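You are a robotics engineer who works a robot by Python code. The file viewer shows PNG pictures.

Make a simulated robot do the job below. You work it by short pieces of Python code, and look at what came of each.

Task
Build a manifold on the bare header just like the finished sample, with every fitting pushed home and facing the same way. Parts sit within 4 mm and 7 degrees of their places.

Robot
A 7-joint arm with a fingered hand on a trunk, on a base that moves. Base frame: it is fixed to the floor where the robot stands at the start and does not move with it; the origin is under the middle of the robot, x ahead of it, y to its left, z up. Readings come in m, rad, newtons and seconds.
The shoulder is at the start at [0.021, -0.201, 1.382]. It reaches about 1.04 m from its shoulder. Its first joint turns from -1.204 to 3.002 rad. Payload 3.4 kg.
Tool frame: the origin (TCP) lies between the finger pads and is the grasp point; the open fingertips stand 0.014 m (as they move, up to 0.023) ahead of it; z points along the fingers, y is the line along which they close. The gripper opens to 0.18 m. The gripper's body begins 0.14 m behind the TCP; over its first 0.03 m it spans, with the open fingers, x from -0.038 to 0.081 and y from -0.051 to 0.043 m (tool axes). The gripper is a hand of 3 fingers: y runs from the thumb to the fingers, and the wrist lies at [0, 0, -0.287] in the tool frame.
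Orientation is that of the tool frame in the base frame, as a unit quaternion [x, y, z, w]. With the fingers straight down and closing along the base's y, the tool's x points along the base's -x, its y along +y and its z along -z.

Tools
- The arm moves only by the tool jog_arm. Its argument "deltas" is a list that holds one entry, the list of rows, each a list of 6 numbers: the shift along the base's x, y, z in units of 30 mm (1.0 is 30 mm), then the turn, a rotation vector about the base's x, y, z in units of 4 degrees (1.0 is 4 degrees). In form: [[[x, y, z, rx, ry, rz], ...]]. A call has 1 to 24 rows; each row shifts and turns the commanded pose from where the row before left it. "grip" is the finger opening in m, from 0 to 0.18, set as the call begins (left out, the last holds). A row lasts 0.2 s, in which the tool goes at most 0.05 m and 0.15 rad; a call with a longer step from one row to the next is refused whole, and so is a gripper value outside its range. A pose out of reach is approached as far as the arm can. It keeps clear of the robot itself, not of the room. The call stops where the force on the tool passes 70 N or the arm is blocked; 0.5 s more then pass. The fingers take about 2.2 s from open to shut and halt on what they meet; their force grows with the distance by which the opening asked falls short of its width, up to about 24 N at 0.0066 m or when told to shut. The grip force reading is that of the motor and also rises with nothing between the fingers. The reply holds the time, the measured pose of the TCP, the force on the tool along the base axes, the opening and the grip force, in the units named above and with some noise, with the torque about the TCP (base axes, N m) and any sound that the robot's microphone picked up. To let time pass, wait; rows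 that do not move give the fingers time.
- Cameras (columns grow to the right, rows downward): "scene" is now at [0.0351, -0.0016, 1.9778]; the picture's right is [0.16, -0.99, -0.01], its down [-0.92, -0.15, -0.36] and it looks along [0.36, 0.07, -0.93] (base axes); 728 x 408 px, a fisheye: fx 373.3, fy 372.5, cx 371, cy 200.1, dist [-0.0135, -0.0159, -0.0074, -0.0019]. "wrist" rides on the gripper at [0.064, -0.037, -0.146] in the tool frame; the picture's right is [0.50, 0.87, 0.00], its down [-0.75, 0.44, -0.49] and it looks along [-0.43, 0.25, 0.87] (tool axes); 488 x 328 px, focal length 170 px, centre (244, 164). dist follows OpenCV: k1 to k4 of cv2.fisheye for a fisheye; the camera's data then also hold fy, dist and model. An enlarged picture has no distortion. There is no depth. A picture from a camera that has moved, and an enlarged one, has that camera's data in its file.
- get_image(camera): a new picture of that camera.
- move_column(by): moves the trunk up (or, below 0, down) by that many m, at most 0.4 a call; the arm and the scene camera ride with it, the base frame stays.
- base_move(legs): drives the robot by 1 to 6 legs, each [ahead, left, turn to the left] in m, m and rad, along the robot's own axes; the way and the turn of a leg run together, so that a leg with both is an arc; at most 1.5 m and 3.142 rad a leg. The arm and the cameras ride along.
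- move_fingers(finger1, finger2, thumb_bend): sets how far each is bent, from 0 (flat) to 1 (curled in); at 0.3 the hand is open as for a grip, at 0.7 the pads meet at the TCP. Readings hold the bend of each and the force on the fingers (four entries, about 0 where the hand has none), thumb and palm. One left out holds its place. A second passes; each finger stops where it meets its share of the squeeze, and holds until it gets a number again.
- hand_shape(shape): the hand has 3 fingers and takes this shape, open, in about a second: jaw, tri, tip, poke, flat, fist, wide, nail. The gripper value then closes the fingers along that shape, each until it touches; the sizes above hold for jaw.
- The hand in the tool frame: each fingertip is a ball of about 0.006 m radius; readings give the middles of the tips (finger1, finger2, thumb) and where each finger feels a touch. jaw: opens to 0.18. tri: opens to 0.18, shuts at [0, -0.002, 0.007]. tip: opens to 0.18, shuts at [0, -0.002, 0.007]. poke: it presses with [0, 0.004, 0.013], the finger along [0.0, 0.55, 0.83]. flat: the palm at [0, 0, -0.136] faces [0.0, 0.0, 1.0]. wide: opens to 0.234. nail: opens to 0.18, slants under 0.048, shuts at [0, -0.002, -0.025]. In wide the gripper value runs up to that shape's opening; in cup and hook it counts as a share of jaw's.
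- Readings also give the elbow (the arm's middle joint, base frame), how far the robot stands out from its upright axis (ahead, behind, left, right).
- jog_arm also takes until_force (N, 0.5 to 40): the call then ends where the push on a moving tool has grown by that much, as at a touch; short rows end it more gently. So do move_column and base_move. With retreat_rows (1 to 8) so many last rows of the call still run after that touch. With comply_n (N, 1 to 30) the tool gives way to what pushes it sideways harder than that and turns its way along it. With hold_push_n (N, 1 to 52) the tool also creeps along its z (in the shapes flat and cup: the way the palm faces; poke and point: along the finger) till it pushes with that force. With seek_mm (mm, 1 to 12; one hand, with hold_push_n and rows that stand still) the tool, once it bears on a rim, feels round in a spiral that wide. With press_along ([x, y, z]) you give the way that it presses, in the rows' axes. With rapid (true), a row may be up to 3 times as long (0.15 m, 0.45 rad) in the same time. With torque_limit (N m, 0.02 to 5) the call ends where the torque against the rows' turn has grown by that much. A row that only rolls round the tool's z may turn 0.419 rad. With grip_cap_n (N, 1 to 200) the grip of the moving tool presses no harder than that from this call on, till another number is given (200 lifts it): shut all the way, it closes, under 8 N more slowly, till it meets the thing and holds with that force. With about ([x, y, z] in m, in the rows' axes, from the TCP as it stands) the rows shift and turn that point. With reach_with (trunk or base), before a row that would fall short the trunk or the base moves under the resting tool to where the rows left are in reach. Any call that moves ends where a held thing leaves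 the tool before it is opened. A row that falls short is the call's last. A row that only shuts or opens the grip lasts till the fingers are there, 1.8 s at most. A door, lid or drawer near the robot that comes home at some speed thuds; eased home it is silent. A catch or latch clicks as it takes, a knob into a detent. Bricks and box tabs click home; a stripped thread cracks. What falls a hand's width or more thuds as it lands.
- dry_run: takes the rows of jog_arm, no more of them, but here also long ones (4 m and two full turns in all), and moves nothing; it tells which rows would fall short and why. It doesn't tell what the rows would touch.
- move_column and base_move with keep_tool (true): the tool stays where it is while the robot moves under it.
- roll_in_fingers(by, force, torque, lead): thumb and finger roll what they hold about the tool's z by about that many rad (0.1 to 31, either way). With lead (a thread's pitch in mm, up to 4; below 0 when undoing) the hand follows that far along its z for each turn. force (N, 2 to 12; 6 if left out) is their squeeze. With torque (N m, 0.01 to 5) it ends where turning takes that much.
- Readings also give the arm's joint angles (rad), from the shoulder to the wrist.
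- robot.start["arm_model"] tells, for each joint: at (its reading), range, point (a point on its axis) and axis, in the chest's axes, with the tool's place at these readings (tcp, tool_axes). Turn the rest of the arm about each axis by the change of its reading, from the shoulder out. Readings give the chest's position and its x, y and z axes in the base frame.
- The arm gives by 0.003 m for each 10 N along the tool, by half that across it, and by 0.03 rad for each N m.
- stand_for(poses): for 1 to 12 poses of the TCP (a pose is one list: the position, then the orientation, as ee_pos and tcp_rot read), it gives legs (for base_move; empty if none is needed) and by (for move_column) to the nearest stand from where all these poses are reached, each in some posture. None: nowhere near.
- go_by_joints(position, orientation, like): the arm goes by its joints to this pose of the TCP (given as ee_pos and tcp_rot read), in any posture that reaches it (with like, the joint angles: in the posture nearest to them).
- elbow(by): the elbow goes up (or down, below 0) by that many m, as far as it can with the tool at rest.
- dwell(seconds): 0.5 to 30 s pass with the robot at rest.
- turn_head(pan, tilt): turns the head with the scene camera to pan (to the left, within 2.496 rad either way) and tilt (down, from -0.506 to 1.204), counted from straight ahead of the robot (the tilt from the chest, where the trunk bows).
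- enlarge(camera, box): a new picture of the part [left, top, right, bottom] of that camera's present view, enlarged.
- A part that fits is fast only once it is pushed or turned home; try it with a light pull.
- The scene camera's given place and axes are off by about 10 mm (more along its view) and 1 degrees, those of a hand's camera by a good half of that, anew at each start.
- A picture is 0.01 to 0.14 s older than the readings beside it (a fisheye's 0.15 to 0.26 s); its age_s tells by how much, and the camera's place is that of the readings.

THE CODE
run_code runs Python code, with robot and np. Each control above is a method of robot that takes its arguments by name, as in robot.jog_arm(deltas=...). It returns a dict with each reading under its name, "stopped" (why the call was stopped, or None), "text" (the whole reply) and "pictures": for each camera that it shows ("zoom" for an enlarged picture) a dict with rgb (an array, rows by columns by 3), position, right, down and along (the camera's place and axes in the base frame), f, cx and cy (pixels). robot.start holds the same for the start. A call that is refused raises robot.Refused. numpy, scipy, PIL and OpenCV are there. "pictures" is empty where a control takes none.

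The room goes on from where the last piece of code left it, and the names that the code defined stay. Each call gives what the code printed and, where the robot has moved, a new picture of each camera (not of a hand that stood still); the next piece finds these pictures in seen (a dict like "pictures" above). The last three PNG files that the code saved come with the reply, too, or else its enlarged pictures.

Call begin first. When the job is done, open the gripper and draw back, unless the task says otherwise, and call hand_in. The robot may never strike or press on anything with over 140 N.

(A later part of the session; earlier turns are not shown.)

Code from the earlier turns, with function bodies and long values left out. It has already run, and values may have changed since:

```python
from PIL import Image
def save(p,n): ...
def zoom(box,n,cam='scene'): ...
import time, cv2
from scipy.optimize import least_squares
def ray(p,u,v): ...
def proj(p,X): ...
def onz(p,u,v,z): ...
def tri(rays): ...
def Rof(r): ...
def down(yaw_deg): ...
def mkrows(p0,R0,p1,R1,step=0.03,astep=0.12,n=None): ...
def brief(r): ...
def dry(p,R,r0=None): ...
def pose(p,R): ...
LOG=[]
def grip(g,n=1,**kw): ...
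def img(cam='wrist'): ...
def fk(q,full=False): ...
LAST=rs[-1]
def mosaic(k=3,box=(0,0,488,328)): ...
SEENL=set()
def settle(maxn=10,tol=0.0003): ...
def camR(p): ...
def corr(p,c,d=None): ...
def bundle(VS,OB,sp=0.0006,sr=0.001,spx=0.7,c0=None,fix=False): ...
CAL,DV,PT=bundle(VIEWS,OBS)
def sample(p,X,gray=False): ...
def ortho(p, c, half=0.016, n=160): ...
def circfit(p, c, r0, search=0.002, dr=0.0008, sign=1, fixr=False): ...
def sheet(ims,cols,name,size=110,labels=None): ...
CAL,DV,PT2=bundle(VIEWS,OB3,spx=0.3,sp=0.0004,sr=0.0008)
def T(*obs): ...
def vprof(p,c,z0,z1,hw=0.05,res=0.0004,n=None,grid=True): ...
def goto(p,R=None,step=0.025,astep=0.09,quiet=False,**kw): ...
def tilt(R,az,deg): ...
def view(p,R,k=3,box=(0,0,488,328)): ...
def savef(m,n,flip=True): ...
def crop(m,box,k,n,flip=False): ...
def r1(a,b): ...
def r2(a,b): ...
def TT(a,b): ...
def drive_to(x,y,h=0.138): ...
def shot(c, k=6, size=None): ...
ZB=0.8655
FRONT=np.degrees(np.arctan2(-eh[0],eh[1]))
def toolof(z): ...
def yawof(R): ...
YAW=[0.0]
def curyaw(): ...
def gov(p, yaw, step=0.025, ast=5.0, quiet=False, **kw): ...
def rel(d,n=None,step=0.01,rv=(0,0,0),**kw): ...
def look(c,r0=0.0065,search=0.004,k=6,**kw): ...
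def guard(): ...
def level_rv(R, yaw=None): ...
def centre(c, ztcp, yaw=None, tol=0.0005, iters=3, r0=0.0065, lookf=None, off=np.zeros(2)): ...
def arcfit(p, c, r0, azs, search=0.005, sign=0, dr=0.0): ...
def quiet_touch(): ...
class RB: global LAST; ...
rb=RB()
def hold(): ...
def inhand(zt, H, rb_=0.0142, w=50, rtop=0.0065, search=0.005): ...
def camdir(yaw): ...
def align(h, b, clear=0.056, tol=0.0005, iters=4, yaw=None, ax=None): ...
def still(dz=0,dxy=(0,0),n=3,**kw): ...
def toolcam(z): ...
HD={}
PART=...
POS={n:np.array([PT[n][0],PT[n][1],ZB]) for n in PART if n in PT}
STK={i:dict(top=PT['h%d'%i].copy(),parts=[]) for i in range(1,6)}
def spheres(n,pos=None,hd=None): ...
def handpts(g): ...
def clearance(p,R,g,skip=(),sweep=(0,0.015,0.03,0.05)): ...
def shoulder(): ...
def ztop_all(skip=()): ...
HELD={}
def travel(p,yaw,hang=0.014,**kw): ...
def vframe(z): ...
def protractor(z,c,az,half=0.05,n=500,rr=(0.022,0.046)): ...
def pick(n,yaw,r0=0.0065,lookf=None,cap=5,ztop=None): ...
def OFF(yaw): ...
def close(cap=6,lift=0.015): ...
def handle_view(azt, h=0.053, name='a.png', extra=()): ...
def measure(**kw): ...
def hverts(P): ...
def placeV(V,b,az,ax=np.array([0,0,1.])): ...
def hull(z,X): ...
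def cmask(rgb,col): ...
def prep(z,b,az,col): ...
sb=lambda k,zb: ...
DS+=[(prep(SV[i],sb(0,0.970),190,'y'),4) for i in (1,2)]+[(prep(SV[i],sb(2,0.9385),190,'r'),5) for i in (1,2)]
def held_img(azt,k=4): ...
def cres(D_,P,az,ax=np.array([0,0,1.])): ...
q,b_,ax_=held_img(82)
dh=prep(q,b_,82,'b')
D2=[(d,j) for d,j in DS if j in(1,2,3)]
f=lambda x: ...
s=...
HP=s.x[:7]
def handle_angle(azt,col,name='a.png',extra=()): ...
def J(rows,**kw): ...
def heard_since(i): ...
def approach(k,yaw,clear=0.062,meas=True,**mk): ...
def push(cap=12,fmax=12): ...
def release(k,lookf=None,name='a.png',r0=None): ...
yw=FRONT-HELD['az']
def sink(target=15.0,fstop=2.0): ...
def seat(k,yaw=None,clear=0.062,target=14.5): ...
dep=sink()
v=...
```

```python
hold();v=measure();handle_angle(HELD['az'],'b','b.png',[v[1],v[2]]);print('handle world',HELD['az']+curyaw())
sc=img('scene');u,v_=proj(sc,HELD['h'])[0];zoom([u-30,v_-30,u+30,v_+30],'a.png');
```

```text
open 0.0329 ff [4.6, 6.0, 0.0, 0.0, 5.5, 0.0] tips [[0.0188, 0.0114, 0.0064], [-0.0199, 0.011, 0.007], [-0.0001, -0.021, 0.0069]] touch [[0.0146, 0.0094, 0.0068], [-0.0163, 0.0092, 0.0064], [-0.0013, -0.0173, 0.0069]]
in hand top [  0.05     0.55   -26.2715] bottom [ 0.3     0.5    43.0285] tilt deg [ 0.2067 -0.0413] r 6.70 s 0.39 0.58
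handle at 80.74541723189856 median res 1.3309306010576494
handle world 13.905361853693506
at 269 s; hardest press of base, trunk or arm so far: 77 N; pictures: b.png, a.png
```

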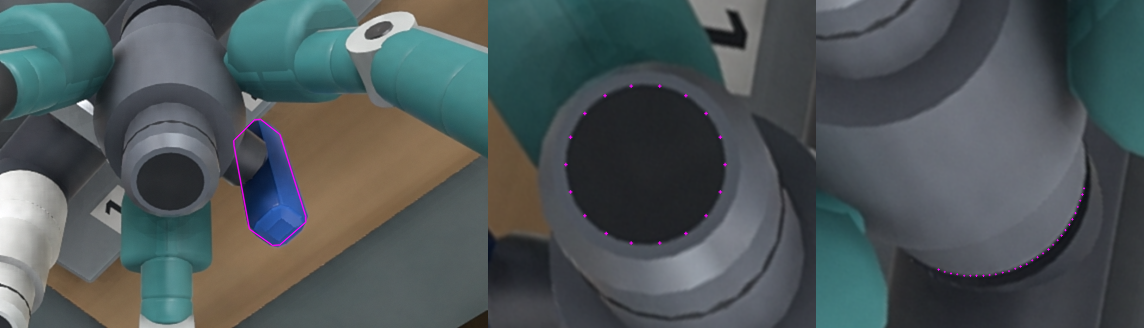

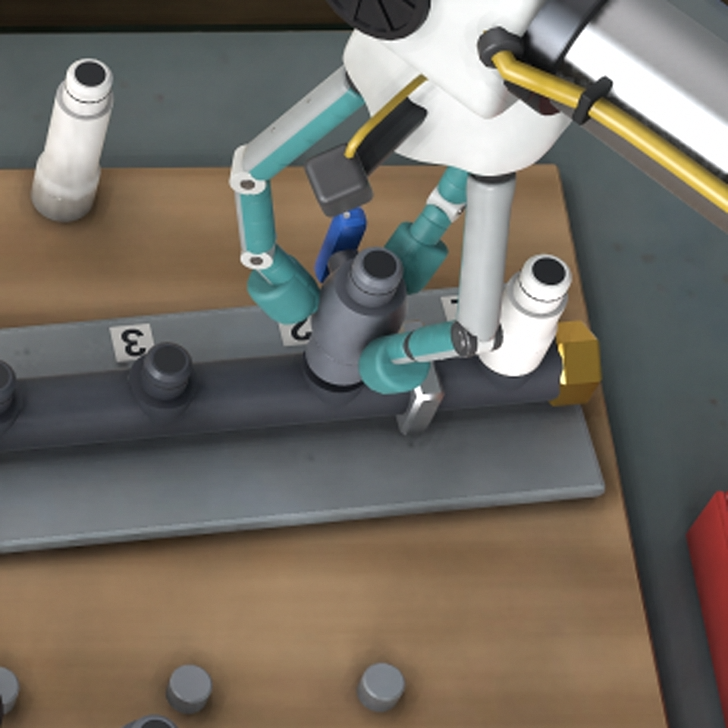

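```python
def push(cap=14,fmax=16):
    zs=HELD['zs'];grip(0.0,4,grip_cap_n=cap);snap=bool(heard_since(HELD['i0']));out=[]
    for i in range(24):
        r=still(-0.0012);dep=(zs-r['ee_pos'][2])*1000;out.append('%.1f:%.1f'%(dep,r['mean force'][2]))
        snap=bool(heard_since(HELD['i0']))
        if r['mean force'][2]>(8 if snap else fmax): break
    print('  push',' '.join(out),r['mean force'])
    f=r['mean force'][2];r=still(f*0.0005)
    if snap:
        for i in range(9):
            if r['mean force'][2]<-3: break
            r=still(0.0012)
        print('  pull: depth %.1f'%((zs-r['ee_pos'][2])*1000),r['mean force'])
        r=still((r['mean force'][2]+0.4)*0.0005)
    print('snap',snap,r['mean force'])
    return snap
if push():
    v=measure();handle_angle(HELD['az'],'b','b.png',[v[1],v[2]]);print('handle world',HELD['az']+curyaw())
    z=release(2)
```

```text
>> heard: snap
  push 11.6:2.6 11.8:4.8 11.9:6.3 12.2:7.5 13.7:8.9 13.9:10.0 13.9:11.3 14.3:12.9 14.7:14.4 14.9:15.3 19.1:11.5 [-0.24, -0.15, 11.54]
  pull: depth 19.0 [-0.26, 0.77, -3.05]
snap True [-1.03, 0.89, -2.33]
in hand top [ -0.275    0.4    -26.2715] bottom [ 0.4     0.3    43.0285] tilt deg [ 0.5581 -0.0827] r 6.70 s 0.39 0.40
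handle at 80.9557162720777 median res 1.0967703131985367
handle world 14.115367892005068
look [0.7318 0.0034 0.9782] r 6.70 s 0.39 tool [0.7314 0.0045 1.0116] in tool mm [-1.118  -0.3489 33.388 ]
top off spigot mm [ 0.025 -3.3  ]
at 291 s; hardest press of base, trunk or arm so far: 77 N; pictures: scene, wrist, b.png, a.png
```

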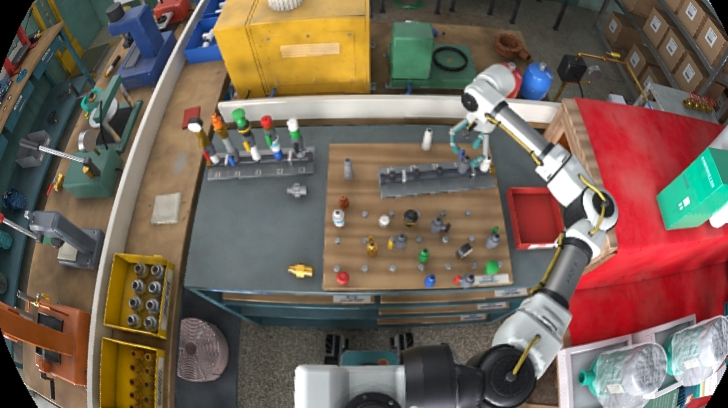

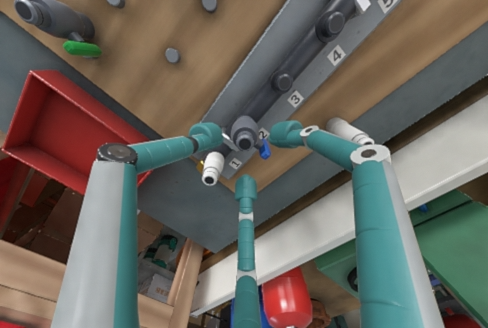

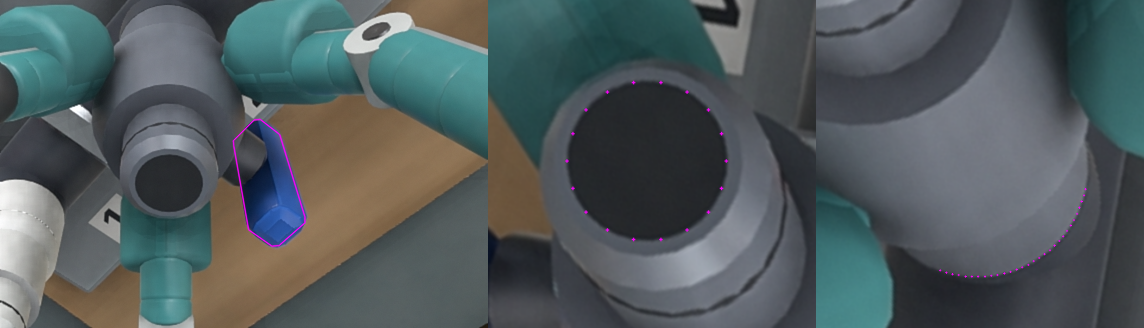

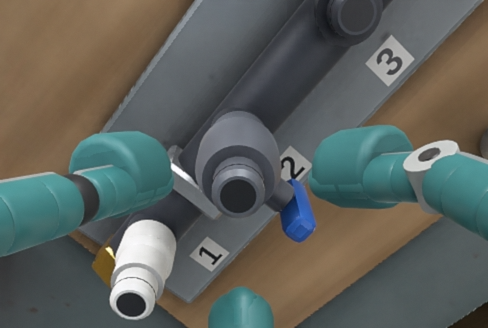

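```python
def tops_tri(names_pts,poses):
    VS=[];OB=[]
    for p,R in poses:
        goto(p,R,quiet=True);settle();o={}
        for n,c in names_pts.items():
            z=shot(c,6);cc,r,s,vis=circfit(z,c,0.0066,search=0.005,dr=0.0004)
            w=corr(img(),CAL)
            if s>0.13: o[n]=tuple(proj(w,cc)[0])
        VS.append(img());OB.append(o)
    return VS,OB
pts={'t1':STK[1]['top'],'t2':STK[2]['top'],'h3':PT['h3'],'h4':PT['h4']}
gov([0.73,0.005,1.06],-67,grip=0.1)
Rs=tilt(down(-17),13,35)
VS,OB=tops_tri(pts,[([0.72,0.02,1.05],down(-77)),([0.72,0.02,1.05],down(43)),([0.62,-0.02,1.04],Rs)]);YAW[0]=-17
print(OB)
_,_,X=bundle(VS,OB,sp=0.001,sr=0.003,spx=0.1,c0=CAL,fix=True);print(X)
z=shot((PT['h1']+PT['h2'])/2+[0,0,0.01],4);savef(z,'a.png')
Image.fromarray(np.hstack([vprof(z,STK[k]['top'],0.88,1.0,hw=0.035,res=0.0002) for k in (2,1)])).save('b.png')
```

```text
t 292.2 pos [0.7299 0.0037 1.0597] z [ 0.0011  0.0017 -1.    ] yaw -66.9 F [0.3, 1.1, 0.4] open 0.0992 gf 0.1 stop None
[{'t1': (np.float64(222.31472627308654), np.float64(180.52667478593682)), 't2': (np.float64(245.11665584090818), np.float64(146.7627529983439)), 'h3': (np.float64(271.40419724978057), np.float64(90.7908284402323)), 'h4': (np.float64(304.8339460069705), np.float64(35.601517953483125))}, {'t1': (np.float64(199.62291674612732), np.float64(64.25813822589191)), 't2': (np.float64(234.03388985401136), np.float64(122.6485392835825)), 'h3': (np.float64(258.44411864625374), np.float64(150.86645356098967)), 'h4': (np.float64(276.73643703285205), np.float64(181.31966043230156))}, {'t1': (np.float64(202.45036330297583), np.float64(151.8332568651933)), 't2': (np.float64(245.08210205693175), np.float64(158.19700190202775)), 'h3': (np.float64(285.76373177220444), np.float64(132.10015330524166))}]
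rms px 0.010871523769629363 c [-0.0015 -0.0006  0.0058  0.0042 -0.0023 -0.0039  0.0017]
[[-0.0003  0.0005  0.0006  0.0005  0.0002  0.    ]
 [-0.0002 -0.0006  0.0001 -0.0014  0.0005  0.0002]
 [ 0.0005  0.0001 -0.0007  0.0002  0.0006 -0.0003]]
sd c [0. 0. 0. 0. 0. 0. 0.]
{'h3': array([0.7161, 0.0785, 0.9215]), 'h4': array([0.699 , 0.1514, 0.9215]), 't1': array([ 0.7504, -0.0673,  0.9636]), 't2': array([0.7327, 0.0051, 0.9766])}
at 305 s; hardest press of base, trunk or arm so far: 77 N; pictures: scene, wrist, a.png, b.png
```

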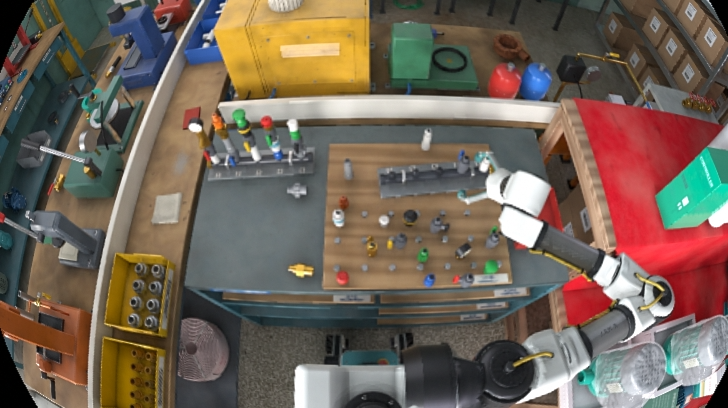

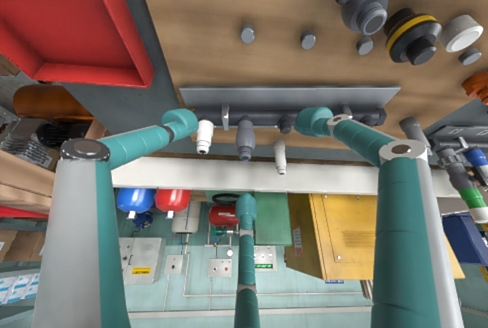

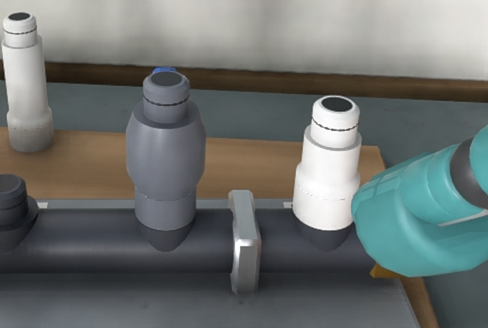

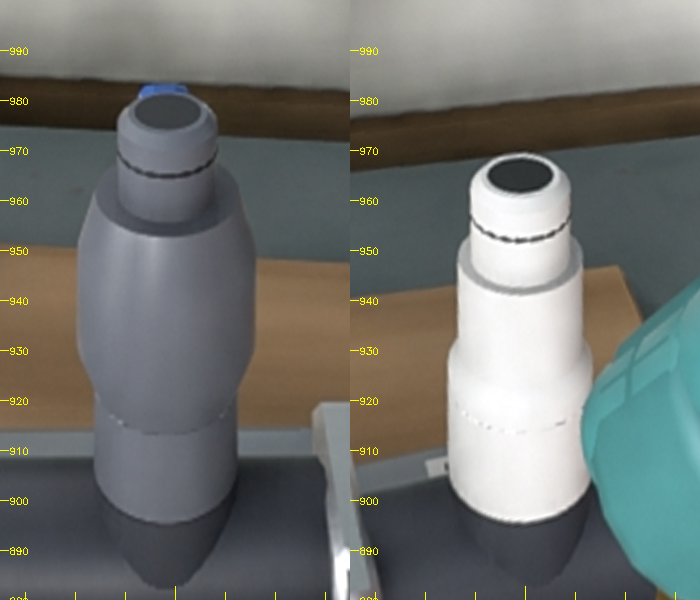

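```python
for k in range(1,6): PT['h%d'%k][2]=0.9225
for k in (3,4,5): STK[k]['top']=PT['h%d'%k]+[0.001,-0.0003,0]
STK[1]['top']=np.array([0.7497,-0.0675,0.9646]);STK[2]['top']=np.array([0.7323,0.005,0.9776])
BA=0.138;EU=np.array([np.cos(BA),np.sin(BA)]);EV=np.array([-np.sin(BA),np.cos(BA)])
def uv(p): return np.array([p[:2]@EU,p[:2]@EV])
def heading(): C=np.array(LAST['chest axes']);return np.arctan2(C[0,1],C[0,0])
def drive_uv(u,v,keep=True):
    b=np.array(LAST['robot x, y, heading'][:2]);d=u*EU+v*EV-b;h=heading();c,s=np.cos(h),np.sin(h)
    if np.linalg.norm(d)<0.01: return
    r=rb.base_move(legs=[[float(c*d[0]+s*d[1]),float(-s*d[0]+c*d[1]),0.0]],keep_tool=keep);rb.dwell(seconds=2.5);settle()
    print('base uv',uv(np.array(LAST['robot x, y, heading'])),'head %.1f'%np.degrees(heading()),'shoulder uv',uv(shoulder()),'ee',LAST['ee_pos'],'elbow',LAST['elbow'])
    assert not r['stopped']
print(LAST['elbow'])
goto([0.6,0.0,1.08],down(-17));gov([0.55,0.08,1.08],-20)
drive_uv(-0.06,0.2)
r=rb.base_move(legs=[[0,0,np.radians(45)]],keep_tool=True);rb.dwell(seconds=2.5);settle();print(LAST['text'])
rb.turn_head(pan=-0.75,tilt=1.1);print(uv(shoulder()))
```

```text
[0.2287, -0.3394, 1.2797]
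t 307.1 pos [0.6008 0.0006 1.0794] z [ 0.0048  0.0053 -1.    ] yaw -17.1 F [0.6, 0.0, 0.4] open 0.0993 gf 0.1 stop None
t 308.6 pos [0.5486 0.0806 1.0792] z [-0.0033 -0.0075 -1.    ] yaw -19.8 F [0.1, -0.2, -0.3] open 0.0993 gf 0.0 stop None
base uv [-0.0571  0.1996] head 7.6 shoulder uv [-0.035   0.0009] ee [0.5518, 0.0811, 1.0796] elbow [0.3057, -0.1834, 1.3063]
t: 325.8
ee_pos: [0.5505, 0.0768, 1.0803]
tcp_rot: [0.173, 0.985, -0.002, -0.002]
wrist_force: [-0.1, -0.1, 0.0]
mean force: [-0.09, 0.09, -0.03]
ft_torque: [0.0, 0.0, 0.0]
opening: 0.0993
gripper_force: 0.0
shape: jaw
bend: [0.48, 0.48, 0.48]
finger forces: [0.0, 0.0, 0.0, 0.1, 0.0, 0.1]
fingertips: [[0.0488, 0.0281, 0.0081], [-0.0491, 0.028, 0.0066], [0.0001, -0.0562, 0.0067]]
joint angles: [1.525, 1.874, -1.3, 2.169, 1.703, -1.742, 0.0]
elbow: [0.332, -0.2102, 1.3097]
trunk travel left (down, up): [-0.401, 0.141]
robot x, y, heading: [-0.0871, 0.1924, 0.916]
stands out: [0.371, 0.275, 0.268, 0.654]
chest position: [-0.0775, 0.1883, 1.2948]
chest axes: [[0.6108, 0.7916, -0.0153], [-0.7916, 0.611, 0.0064], [0.0144, 0.0082, 0.9999]]
head pan, tilt: [-0.002, 1.098]
hardest press of base, trunk or arm so far: 77 N
stops so far: 1
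[0.0971 0.072 ]
at 327 s; hardest press of base, trunk or arm so far: 77 N; pictures: scene, wrist
```

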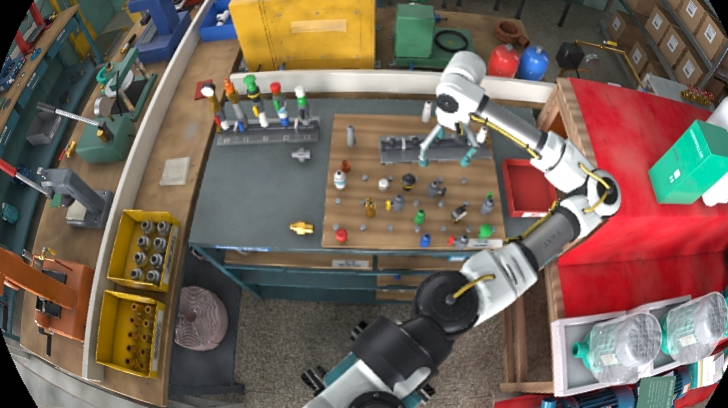

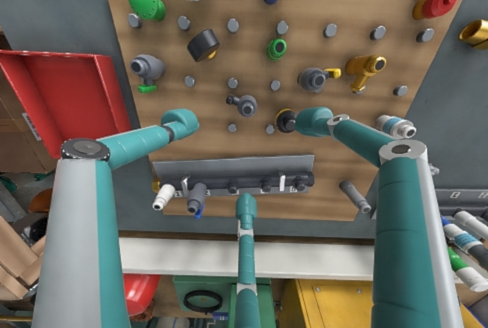

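```python
drive_uv(-0.008,0.19)
print(dry([0.834,0.122,0.915],down(-77)))
for n in POS:
    if POS[n][2]==ZB: POS[n][2]=ZB-0.001
pick('wlong',-77);close();v=measure();sheet(v,3,'a.png',330)
```

```text
base uv [-0.0067  0.1905] head 52.3 shoulder uv [0.1486 0.0605] ee [0.5501, 0.0784, 1.0801] elbow [0.3655, -0.2343, 1.313]
every row is in reach
fingertips at the last pose, as now bent (base frame): [[0.85, 0.177, 0.908], [0.872, 0.082, 0.908], [0.779, 0.111, 0.908]]
clearance (0.0795, 'bvalve')
look [0.8363 0.1212 0.9525] r 6.60 s 0.54 tool [0.8314 0.1217 0.9806] in tool mm [-1.6243  4.7675 28.1086]
look [0.8365 0.1215 0.9525] r 6.60 s 0.54 tool [0.8359 0.1208 0.9811] in tool mm [ 0.6343  0.8678 28.623 ]
look [0.8366 0.1216 0.9525] r 6.60 s 0.54 tool [0.836  0.1208 0.9811] in tool mm [ 0.7079  0.8856 28.6227]
look [0.8375 0.122  0.9525] r 6.65 s 0.57 tool [0.8376 0.1205 0.9137] in tool mm [  1.2685   0.4269 -38.7862]
look [0.8366 0.1224 0.9525] r 6.55 s 0.57 tool [0.837  0.1215 0.9128] in tool mm [  1.2751  -0.1157 -39.7129]
look [0.8377 0.1221 0.9525] r 6.65 s 0.57 tool [0.8364 0.1223 0.9153] in tool mm [ -0.5772   1.169  -37.1575]
open 0.021 ff [5.4, 5.2, 0.1, 0.0, 5.1, 0.1] tips [[0.0139, 0.0082, 0.0066], [-0.0164, 0.009, 0.0071], [0.0004, -0.0148, 0.0062]] touch [[0.0094, 0.0064, 0.0076], [-0.0124, 0.0066, 0.0081], [-0.0001, -0.0112, 0.0073]]
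open 0.0214 ff [5.5, 5.6, 0.1, 0.0, 5.0, 0.0] tips [[0.0135, 0.0098, 0.0071], [-0.0146, 0.0085, 0.0073], [0.0004, -0.0148, 0.0062]] touch [[0.0101, 0.0078, 0.0076], [-0.0119, 0.0074, 0.0069], [0.0, -0.0109, 0.0066]]
in hand top [ -1.175    1.4    -37.1575] bottom [ 0.      1.4    50.8425] tilt deg [0.765 0.   ] r 6.65 s 0.55 0.43
at 353 s; hardest press of base, trunk or arm so far: 77 N; pictures: scene, wrist, a.png
```

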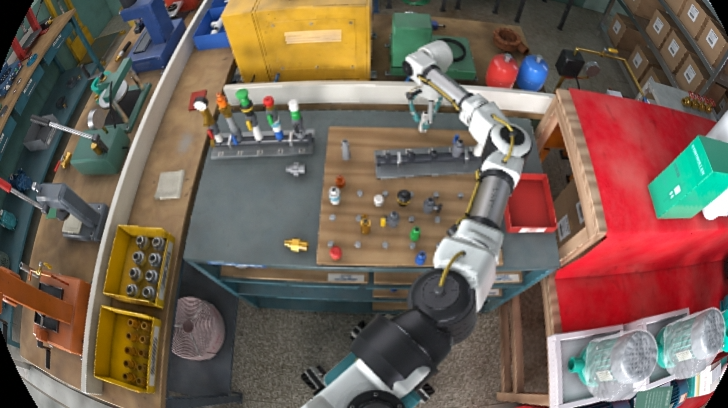

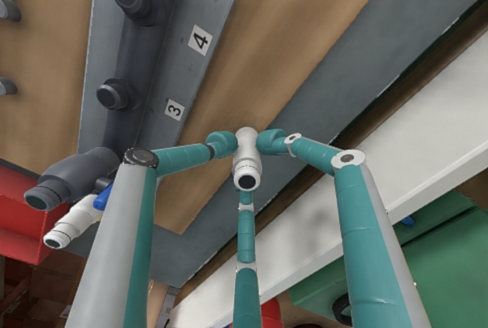

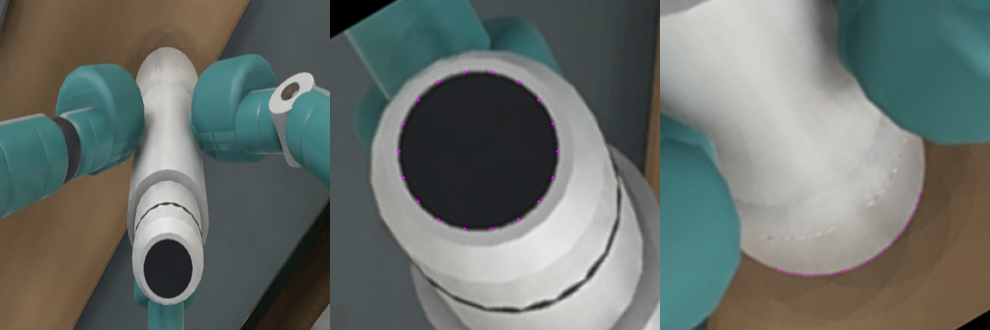

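```python
class RB:
    def __getattr__(s,n):
        f=getattr(robot,n)
        def g(**kw):
            global LAST
            r=f(**kw)
            if n not in('enlarge','get_image','dry_run','stand_for'):
                LOG.append((n,kw,{k:v for k,v in r.items() if k!='pictures'}));LAST=r
                if r['stopped']: print('!!',n,r['stopped'][:70] if 'as much as was asked' in r['stopped'] else r['stopped'])
                known=('stopped in','t:','ee_pos','tcp_rot','wrist_force','mean force','ft_torque','opening','gripper_force','shape','bend','finger forces','fingertips','joint angles','elbow','trunk travel','robot x','stands out','chest','head pan','joints allow','touch:')
                for l in r['text'].split('\n'):
                    if not l.startswith(known) and l not in SEENL:
                        print('  >>',l)
                        if l.startswith(('hardest','stops so')): SEENL.add(l)
                if 'leant' in r['text']: raise RuntimeError('lean')
                guard()
            return r
        return g
rb=RB()
def sink(target=13.0):
    zs=HELD['zs'];dep=(zs-LAST['ee_pos'][2])*1000
    for i in range(2):
        r0=rel([0,0,-(target-dep)/1000],step=0.001,until_force=4)
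        r=still();dep=(zs-r['ee_pos'][2])*1000;print('depth %.1f'%dep,r['mean force'])
        if dep>5 or r['mean force'][2]>1.5: break
    return dep
def push(cap=16,fmax=24):
    zs=HELD['zs'];grip(0.0,4,grip_cap_n=cap);snap=bool(heard_since(HELD['i0']));out=[]
    for i in range(30):
        r=still(-0.0012);dep=(zs-r['ee_pos'][2])*1000;out.append('%.1f:%.1f'%(dep,r['mean force'][2]))
        snap=any('snap' in x for x in heard_since(HELD['i0']))
        if r['mean force'][2]>(8 if snap else fmax) or np.hypot(*r['mean force'][:2])>7: break
    print('  push',' '.join(out),r['mean force'])
    f=r['mean force'][2];r=still(f*0.0005)
    if snap:
        for i in range(9):
            if r['mean force'][2]<-3.5: break
            r=still(0.0012)
        print('  pull: depth %.1f'%((zs-r['ee_pos'][2])*1000),r['mean force'])
        r=still((r['mean force'][2]+0.4)*0.0005)
    print('snap',snap,r['mean force'])
    return snap
def release(k,lookf=None,name='a.png',r0=None):
    n=HELD['n'];H,gh,_,g=PART[n]
    grip(0.0,2,grip_cap_n=4);grip(g,2)
    assert max(LAST['finger forces'])<0.8
    POS[n]=HELD['h']*[1,1,0]+[0,0,STK[k]['top'][2]-0.0143];top=POS[n]+[0,0,HELD['H']]
    if n in HD: HD[n]=FRONT
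    STK[k]['top']=top;STK[k]['parts'].append(n)
    r=rel([0,0,top[2]+0.03-LAST['ee_pos'][2]],step=0.005,until_force=5);assert not r['stopped'];settle()
    cc,tp,R,z,vis,s=(lookf or look)(top,r0 or HELD['r0']);print('top off spigot mm',(cc-HELD['h'])[:2]*1000)
    STK[k]['top']=(cc+top)/2;HELD.clear()
    z=shot(top-[0,0,0.03],3);save(z,name);return z
v=approach(3,-77);sheet(v,3,'b.png',330)
dep=seat(3,-77)
if dep>5 and push(): z=release(3)
```

```text
clearance at seat (0.0195, 'bvalve')
open 0.0213 ff [6.2, 5.8, 0.0, 0.0, 4.5, 0.0] tips [[0.0135, 0.0098, 0.0071], [-0.0153, 0.0102, 0.0069], [0.0004, -0.0148, 0.0062]] touch [[0.0104, 0.008, 0.0066], [-0.0115, 0.0079, 0.0069], [-0.0003, -0.0102, 0.0071]]
in hand top [ -0.45     3.25   -37.1575] bottom [-0.3     0.8    50.8425] tilt deg [ 0.0977 -1.5952] r 6.60 s 0.54 0.65
look [0.7157 0.0773 0.9225] r 6.65 s 0.18 tool [0.7136 0.0787 1.035 ] in tool mm [ -1.4079   1.9246 112.4747]
   err mm [-0.155  -1.5104  0.328 ] deg [ 0.4939 -1.6279 -0.0274]
look [0.716  0.0788 0.9225] r 6.65 s 0.22 tool [0.7136 0.0784 1.0339] in tool mm [  0.3796  -0.5403 111.4578]
   err mm [0.1311 0.2765 1.3663] deg [ 0.1876 -0.0397 -0.0404]
depth 13.8 [-0.02, 0.17, -0.22]
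  >> heard: snap
  push 15.5:0.4 16.2:0.0 16.6:2.3 16.6:4.6 16.7:6.7 17.0:8.7 [-1.94, 0.29, 8.72]
  pull: depth 16.2 [-0.17, 1.04, -4.23]
snap True [-0.06, 1.46, -2.86]
look [0.7158 0.0787 0.9962] r 6.60 s 0.54 tool [0.7139 0.0785 1.0254] in tool mm [-0.1482  1.1506 29.2178]
top off spigot mm [-0.175 -0.1  ]
at 387 s; hardest press of base, trunk or arm so far: 77 N; pictures: scene, wrist, b.png, a.png
```

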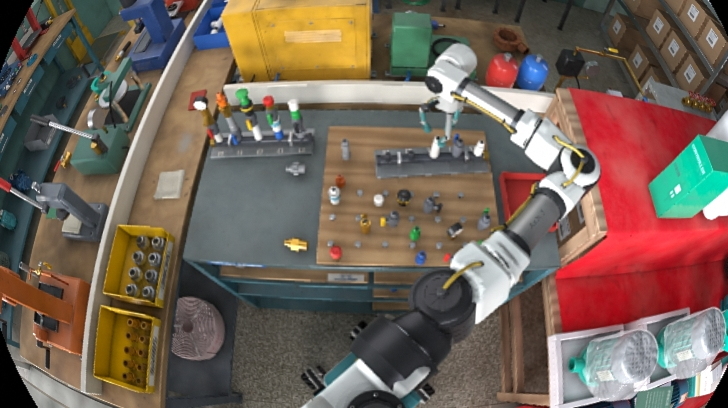

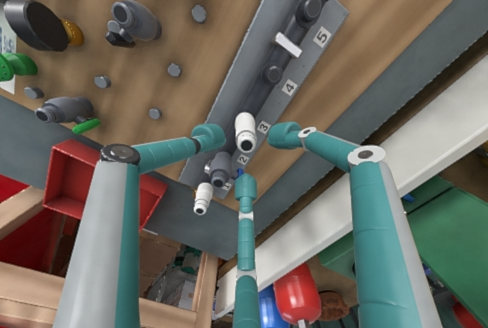

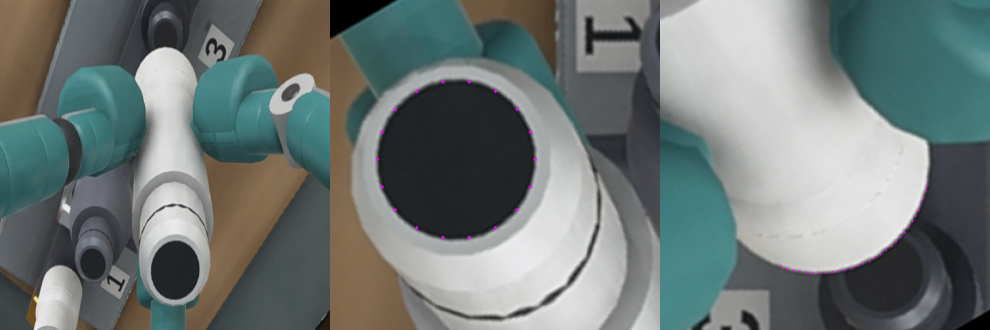

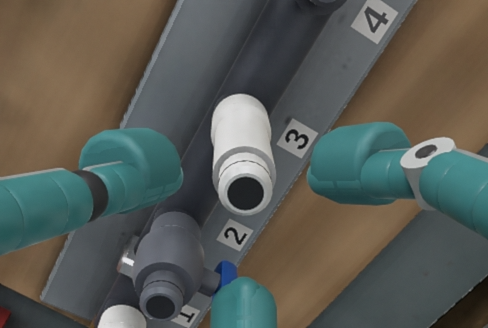

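```python
def stage(u,v=0.19,yaw=None):
    z=max(ztop_all((HELD.get('n'),))+(HELD['b'][2] if 'b' in HELD else 0.014)+0.035,1.04)
    p0=np.array(LAST['ee_pos'])
    if p0[2]<z-0.003: gov([p0[0],p0[1],z],curyaw(),step=0.02,quiet=True)
    s0=uv(shoulder());b0=uv(np.array(LAST['robot x, y, heading']));s1=s0+np.array([u,v])-b0
    m=(s0+s1)/2+[0.53,0];p=m[0]*EU+m[1]*EV
    gov([p[0],p[1],z],curyaw() if yaw is None else yaw,quiet=True)
    drive_uv(u,v)
stage(-0.175)
pick('bcoup',-77);close();v=measure();sheet(v,3,'a.png',330)
```

```text
base uv [-0.1753  0.1885] head 52.2 shoulder uv [-0.0204  0.0584] ee [0.5819, 0.1383, 1.0472] elbow [0.3144, -0.1207, 1.2986]
clearance (0.0319, 'rvalve')
look [0.3704 0.0871 0.921 ] r 6.65 s 0.40 tool [0.3716 0.0877 0.9489] in tool mm [-0.515  -1.3937 27.9372]
look [0.3698 0.0868 0.921 ] r 6.65 s 0.39 tool [0.3693 0.0855 0.9484] in tool mm [ 1.2307  0.7782 27.3885]
look [0.3698 0.0868 0.921 ] r 6.65 s 0.39 tool [0.3693 0.0855 0.9484] in tool mm [ 1.169   0.793  27.3854]
look [0.3697 0.0866 0.921 ] r 6.60 s 0.41 tool [0.3694 0.0852 0.8994] in tool mm [  1.2068   0.6007 -21.5521]
open 0.0197 ff [5.3, 5.3, 0.0, 0.0, 5.2, 0.0] tips [[0.0165, 0.0085, 0.007], [-0.0155, 0.0086, 0.0073], [0.0, -0.0139, 0.0063]] touch [[0.0119, 0.0068, 0.007], [-0.0109, 0.0067, 0.0067], [-0.0002, -0.0099, 0.0076]]
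open 0.0197 ff [5.4, 5.4, 0.1, 0.1, 5.3, 0.1] tips [[0.0165, 0.0085, 0.007], [-0.0155, 0.0086, 0.0073], [0.0, -0.0139, 0.0063]] touch [[0.0125, 0.0074, 0.0067], [-0.011, 0.0074, 0.0064], [-0.0007, -0.0101, 0.0073]]
in hand top [  1.1      2.5    -21.5521] bottom [ 1.8     1.8    34.9479] tilt deg [ 0.7099 -0.7099] r 6.55 s 0.39 0.34
at 415 s; hardest press of base, trunk or arm so far: 77 N; pictures: scene, wrist, a.png
```

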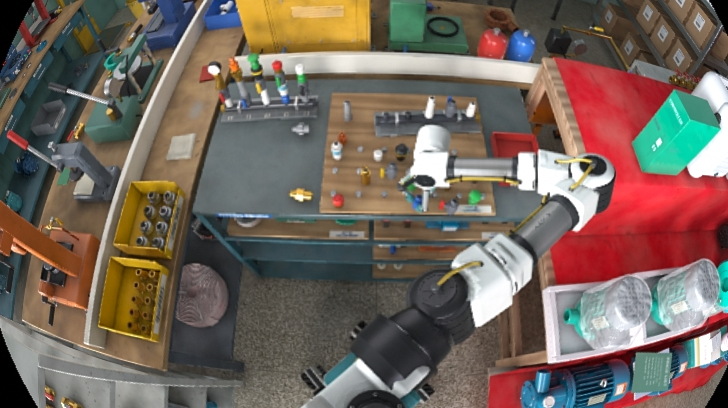

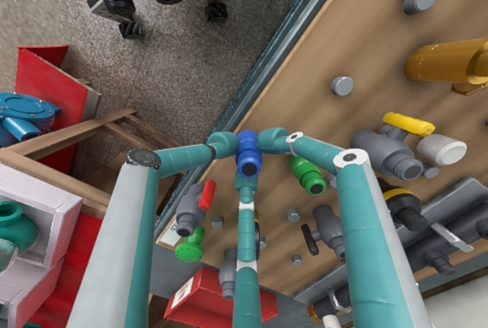

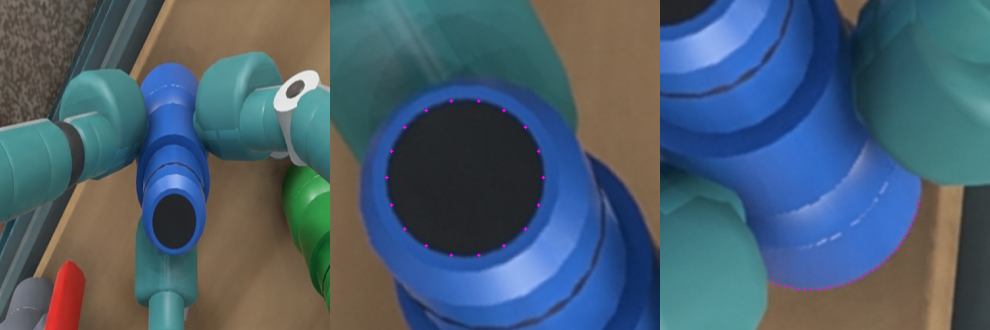

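```python
stage(-0.05)
v=approach(4,-77);sheet(v,3,'b.png',330)
dep=seat(4,-77)
if dep>5 and push(): z=release(4)
```

```text
base uv [-0.053   0.1869] head 52.2 shoulder uv [0.1057 0.0596] ee [0.5607, 0.1369, 1.0671] elbow [0.3838, -0.1855, 1.3276]
clearance at seat (0.0133, 'wlong')
open 0.0213 ff [6.3, 5.8, 0.1, 0.0, 4.7, 0.0] tips [[0.0162, 0.0097, 0.0054], [-0.0139, 0.0088, 0.0067], [0.0, -0.0139, 0.0063]] touch [[0.012, 0.0071, 0.0062], [-0.0123, 0.008, 0.0064], [0.0007, -0.01, 0.0069]]
in hand top [  0.675    1.925  -21.5521] bottom [ 1.7     2.5    34.9479] tilt deg [1.0394 0.5831] r 6.65 s 0.36 0.43
look [0.6976 0.151  0.9225] r 6.65 s 0.25 tool [0.6962 0.1487 1.0169] in tool mm [ 2.0042  1.3105 94.3802]
   err mm [-0.4796  0.7382  2.623 ] deg [-1.1522  0.6619  0.3232]
look [0.7001 0.1506 0.9225] r 6.65 s 0.25 tool [0.6984 0.1493 1.0194] in tool mm [ 2.6585  3.3129 96.8049]
   err mm [-0.1582 -0.1885  0.1225] deg [ 0.0454 -0.2183 -0.1871]
depth 13.9 [0.46, 0.21, 0.99]
  >> heard: snap
  push 14.8:3.1 14.9:4.9 15.1:6.9 15.2:8.3 [-0.92, 0.04, 8.27]
  pull: depth 14.2 [-1.59, 0.46, -3.88]
snap True [-1.27, -0.08, -2.45]
look [0.6989 0.1516 0.9647] r 6.65 s 0.36 tool [0.6964 0.1491 0.9942] in tool mm [ 2.3033  3.4797 29.4473]
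top off spigot mm [-1.125  0.925]
at 457 s; hardest press of base, trunk or arm so far: 77 N; pictures: scene, wrist, b.png, a.png
```

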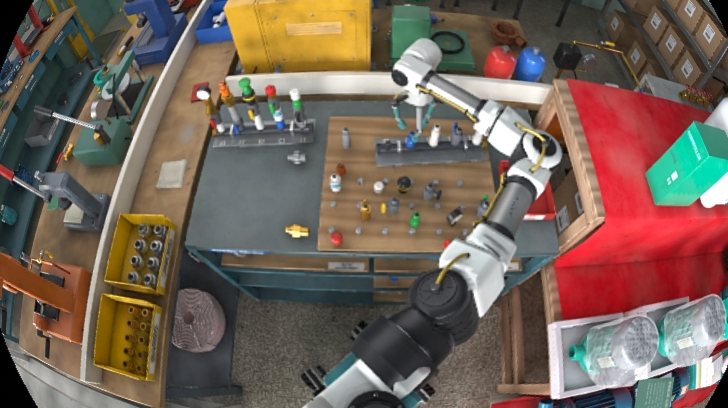

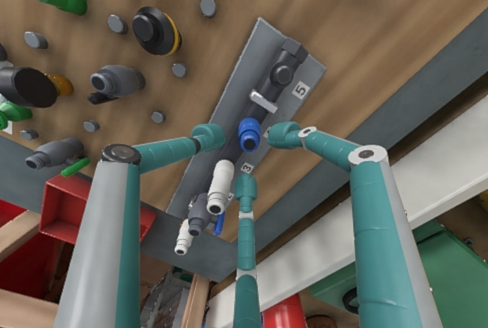

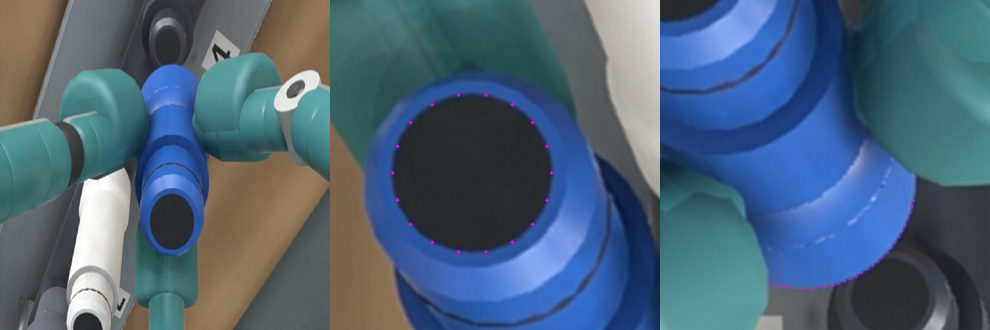

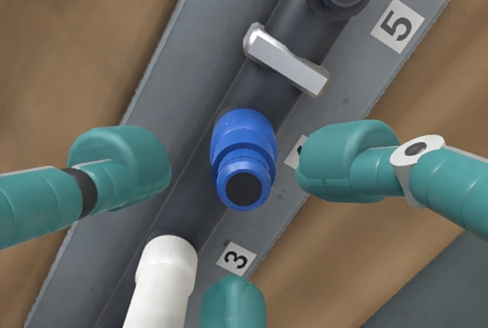

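```python
HD.update(rvalve=92,gvalve=-6.5,yvalve=117.3)
stage(-0.175,yaw=2)
pick('rvalve',2);close();v=measure();handle_angle(90,'r','a.png',v[1:])
```

```text
base uv [-0.1702  0.191 ] head 52.2 shoulder uv [-0.0148  0.0635] ee [0.5624, 0.1409, 1.0464] elbow [0.3125, -0.1287, 1.2899]
clearance (0.0155, 'gauge')
look [ 0.3776 -0.0204  0.9338] r 6.65 s 0.35 tool [ 0.3805 -0.0181  0.9619] in tool mm [ 2.9397 -2.14   28.0887]
look [ 0.3758 -0.0219  0.9338] r 6.60 s 0.35 tool [ 0.3767 -0.0225  0.9608] in tool mm [ 0.7781  0.4375 26.9998]
look [ 0.3758 -0.0219  0.9338] r 6.60 s 0.35 tool [ 0.3767 -0.0225  0.9608] in tool mm [ 0.7847  0.4337 27.003 ]
look [ 0.3762 -0.0208  0.9338] r 6.75 s 0.36 tool [ 0.3759 -0.0219  0.9091] in tool mm [ -0.3039   0.9693 -24.7452]
look [ 0.3769 -0.0212  0.9338] r 6.60 s 0.36 tool [ 0.3786 -0.0208  0.9051] in tool mm [  1.6676  -0.21   -28.7051]
look [ 0.3766 -0.0194  0.9338] r 6.75 s 0.35 tool [ 0.3775 -0.0204  0.9087] in tool mm [  0.8343   1.1106 -25.0888]
open 0.0319 ff [5.8, 5.9, 0.1, 0.1, 5.5, 0.1] tips [[0.0196, 0.0108, 0.0066], [-0.0187, 0.0101, 0.0083], [-0.0001, -0.0219, 0.0069]] touch [[0.016, 0.0089, 0.007], [-0.0151, 0.0083, 0.0069], [-0.0001, -0.017, 0.0076]]
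open 0.032 ff [6.1, 6.1, 0.0, 0.0, 5.6, 0.0] tips [[0.0198, 0.0111, 0.0073], [-0.0187, 0.0101, 0.0083], [0.0006, -0.0216, 0.0065]] touch [[0.0168, 0.0102, 0.0071], [-0.0155, 0.0081, 0.0076], [0.0004, -0.0159, 0.0072]]
in hand top [  0.1      1.4    -25.0888] bottom [ 1.5    -0.2    44.2112] tilt deg [ 1.1575 -1.3228] r 6.70 s 0.33 0.35
handle at 89.80843120662946 median res 1.6213224655160814
at 488 s; hardest press of base, trunk or arm so far: 77 N; pictures: scene, wrist, a.png
```

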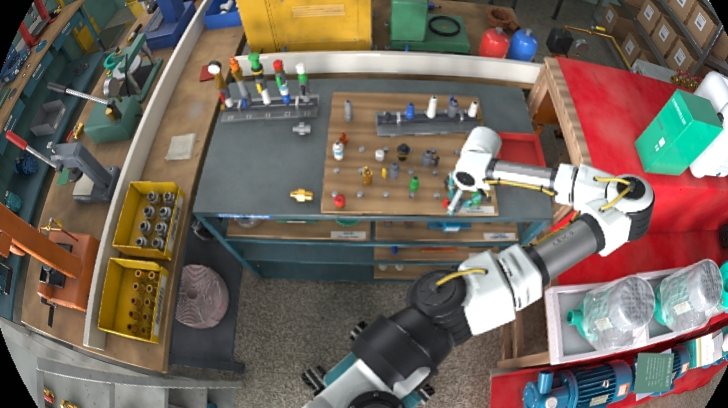

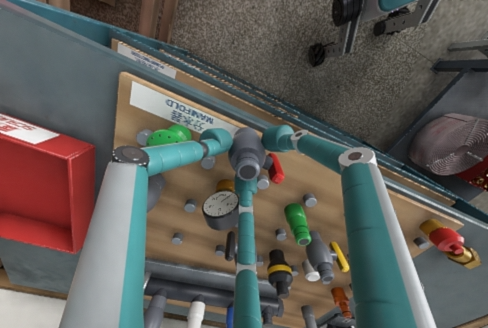

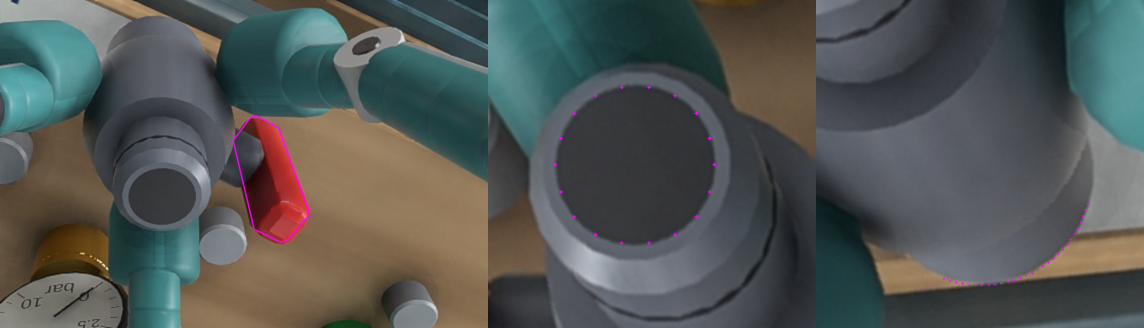

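```python
def place_valve(k,col):
    yw=FRONT-HELD['az'];yw=(yw+200)%360-200
    v=approach(k,yw);handle_angle(HELD['az'],col,'b.png',v[1:]);yw=(FRONT-HELD['az']+200)%360-200
    dep=seat(k,yw)
    assert dep>5
    v=measure();handle_angle(HELD['az'],col,'b.png',v[1:]);e=(HELD['az']+curyaw()-FRONT+180)%360-180;print('handle error',e)
    assert abs(e)<3
    assert push()
    v=measure();handle_angle(HELD['az'],col,'b.png',v[1:]);e=(HELD['az']+curyaw()-FRONT+180)%360-180;print('handle error',e)
    return release(k)
stage(-0.04,yaw=-77)
z=place_valve(1,'r')
```

```text
base uv [-0.0422  0.1932] head 52.2 shoulder uv [0.1139 0.063 ] ee [0.5642, 0.1418, 1.0737] elbow [0.3857, -0.1807, 1.3522]
clearance at seat (0.0348, 'bvalve')
open 0.0305 ff [6.5, 6.5, 0.0, 0.0, 4.8, 0.0] tips [[0.0192, 0.011, 0.0078], [-0.0194, 0.0108, 0.007], [-0.0001, -0.0209, 0.008]] touch [[0.0162, 0.0099, 0.009], [-0.0155, 0.0089, 0.0079], [-0.0002, -0.0172, 0.0069]]
in hand top [  0.625    1.65   -25.0888] bottom [ 1.     -0.2    44.2112] tilt deg [ 0.31   -1.5295] r 6.70 s 0.39 0.37
handle at 90.10376217602392 median res 1.491910736674214
look [ 0.7501 -0.0699  0.9646] r 6.55 s 0.42 tool [ 0.7496 -0.0706  1.07  ] in tool mm [  1.0849   0.3947 105.3913]
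   err mm [-0.2249 -0.1839  0.8122] deg [ 0.255  -1.3275 -0.3999]
look [ 0.7496 -0.0684  0.9646] r 6.55 s 0.43 tool [ 0.7485 -0.069   1.0708] in tool mm [  0.6729  -0.5167 106.2001]
   err mm [ 0.315  -0.3118  0.0097] deg [-0.0169 -0.6147  0.0808]
look [ 0.75   -0.0683  0.9646] r 6.55 s 0.46 tool [ 0.7491 -0.0695  1.0698] in tool mm [  1.3757  -1.9683 105.1631]
   err mm [0.1386 0.3239 1.0269] deg [-0.1696  0.1561 -0.0016]
!! jog_arm stopped in row 16: the force on the tool changed by as much as was ask
depth 7.0 [0.1, 0.6, 1.79]
in hand top [  0.175    2.575  -25.0888] bottom [ 2.5    -0.1    44.2112] tilt deg [ 1.9223 -2.2116] r 6.65 s 0.38 0.31
handle at 88.86336671902363 median res 1.784739188666554
handle error -1.33085017433433
  >> heard: snap
  push 7.3:0.9 7.6:2.5 7.8:4.5 9.1:5.7 11.2:3.9 11.4:4.3 11.7:6.0 10.8:7.6 13.0:8.5 13.2:9.6 12.8:10.9 13.3:12.7 14.3:13.9 14.6:15.0 17.8:12.1 [-1.77, -0.3, 12.06]
  pull: depth 16.3 [-0.74, -2.34, -4.81]
snap True [-0.74, -0.63, -2.48]
in hand top [ -0.2      3.325  -25.0888] bottom [ 1.2     0.     44.2112] tilt deg [ 1.1575 -2.749 ] r 6.65 s 0.37 0.43
handle at 89.88858842436336 median res 1.7853806102325906
handle error -0.3062588076245447
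look [ 0.7506 -0.0687  1.0196] r 6.65 s 0.39 tool [ 0.7494 -0.0693  1.0482] in tool mm [ 0.4362  0.3591 28.6065]
top off spigot mm [ 0.575 -0.425]
at 546 s; hardest press of base, trunk or arm so far: 77 N; pictures: scene, wrist, b.png, a.png
```

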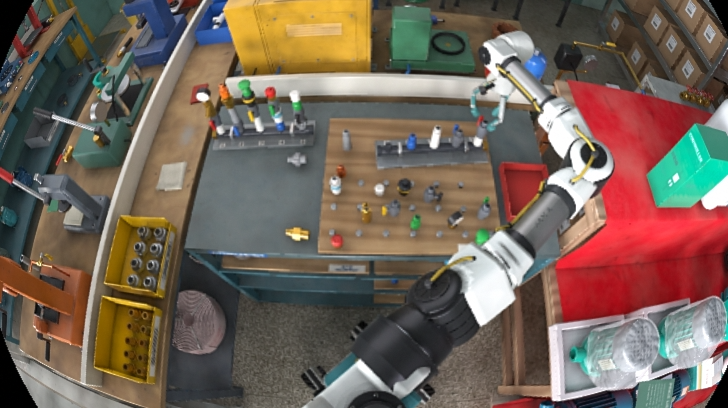

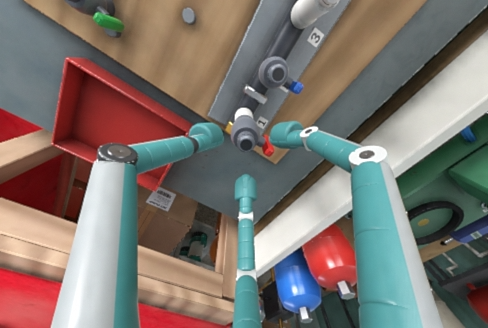

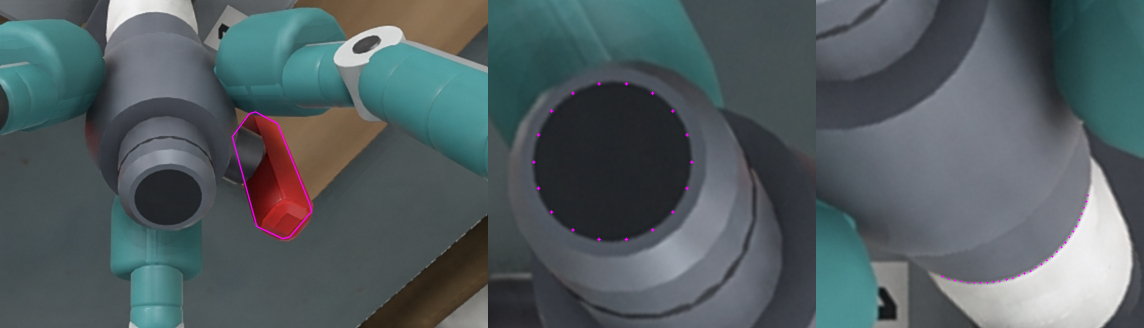

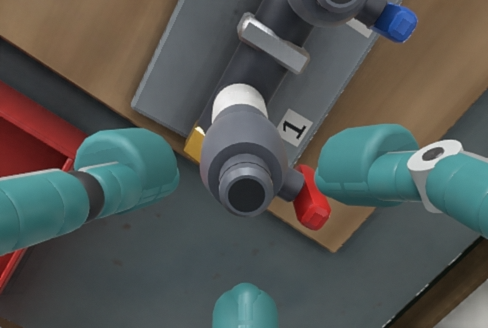

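```python
for y in (-77,43,-107,-47,-17,13): print(y,clearance(STK[2]['top']+[0,0,0.035],down(y),0.046,skip=['glong','bvalve']))
pick('glong',-107);close();v=measure()
v=approach(2,-77);sheet(v,3,'b.png',330)
dep=seat(2,-77)
if dep>5 and push(): z=release(2)
```

```text
-77 (0.0252, 'rvalve')
43 (0.0252, 'rvalve')
-107 (0.0184, 'rvalve')
-47 (0.0308, 'wlong')
-17 (0.0257, 'rvalve')
13 (0.0184, 'rvalve')
clearance (0.0511, 'orange')
look [0.6909 0.3626 0.9525] r 6.60 s 0.45 tool [0.6884 0.3595 0.9791] in tool mm [ 3.67    1.4244 26.665 ]
look [0.6913 0.3632 0.9525] r 6.65 s 0.45 tool [0.6908 0.3629 0.9817] in tool mm [ 0.4577  0.5674 29.1519]
look [0.6914 0.3631 0.9525] r 6.65 s 0.45 tool [0.6909 0.3628 0.9817] in tool mm [ 0.5148  0.5355 29.1565]
look [0.6913 0.3633 0.9525] r 6.65 s 0.48 tool [0.6903 0.3633 0.9142] in tool mm [  0.1815   0.9866 -38.2919]
look [0.6907 0.3627 0.9525] r 6.60 s 0.48 tool [0.6903 0.3617 0.9136] in tool mm [  1.0162   0.2214 -38.9351]
open 0.0204 ff [5.4, 5.4, 0.0, 0.0, 5.5, 0.0] tips [[0.0157, 0.008, 0.0063], [-0.0136, 0.0086, 0.0073], [-0.0005, -0.0163, 0.007]] touch [[0.012, 0.0063, 0.007], [-0.0109, 0.0056, 0.007], [0.0015, -0.0121, 0.0072]]
open 0.0204 ff [5.4, 5.3, 0.0, 0.0, 5.5, 0.0] tips [[0.0157, 0.008, 0.0063], [-0.0136, 0.0086, 0.0073], [-0.0005, -0.0163, 0.007]] touch [[0.0119, 0.0065, 0.0072], [-0.01, 0.0055, 0.0073], [0.0004, -0.0117, 0.006]]
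in hand top [  1.5      1.     -38.9351] bottom [ 1.4    -0.4    49.0649] tilt deg [-0.0651 -0.9115] r 6.55 s 0.46 0.29
clearance at seat (0.0235, 'rvalve')
open 0.0207 ff [5.5, 5.4, 0.0, 0.0, 6.0, 0.0] tips [[0.0148, 0.0088, 0.0066], [-0.0136, 0.0086, 0.0073], [-0.0005, -0.0163, 0.007]] touch [[0.0121, 0.0057, 0.0069], [-0.0106, 0.0061, 0.0067], [0.001, -0.011, 0.0067]]
in hand top [  1.475    0.225  -38.9351] bottom [ 1.6    -0.3    49.0649] tilt deg [ 0.0814 -0.3418] r 6.60 s 0.46 0.49
look [0.7325 0.0056 0.9776] r 6.65 s 0.25 tool [0.732  0.0058 1.0905] in tool mm [ -0.3009   0.9476 112.8538]
   err mm [ 0.8405 -1.7356 -1.7888] deg [ 0.0855 -0.6064 -0.2813]
look [0.7327 0.0041 0.9776] r 6.65 s 0.32 tool [0.7328 0.0023 1.0895] in tool mm [  2.097   -0.5585 111.9078]
   err mm [ 0.185   0.3737 -0.8452] deg [0.0256 0.083  0.0365]
depth 13.3 [-0.18, 0.14, 0.4]
  >> heard: snap
  push 15.0:1.2 15.5:3.0 15.5:5.4 15.1:8.2 [0.67, 0.92, 8.2]
  pull: depth 14.2 [-0.38, 1.29, -5.01]
snap True [1.3, 1.35, -2.21]
look [0.7329 0.0014 1.0513] r 6.70 s 0.45 tool [0.7327 0.0005 1.082 ] in tool mm [ 0.8373  0.1493 30.6858]
top off spigot mm [ 0.275 -2.725]
at 602 s; hardest press of base, trunk or arm so far: 77 N; pictures: scene, wrist, b.png, a.png
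```

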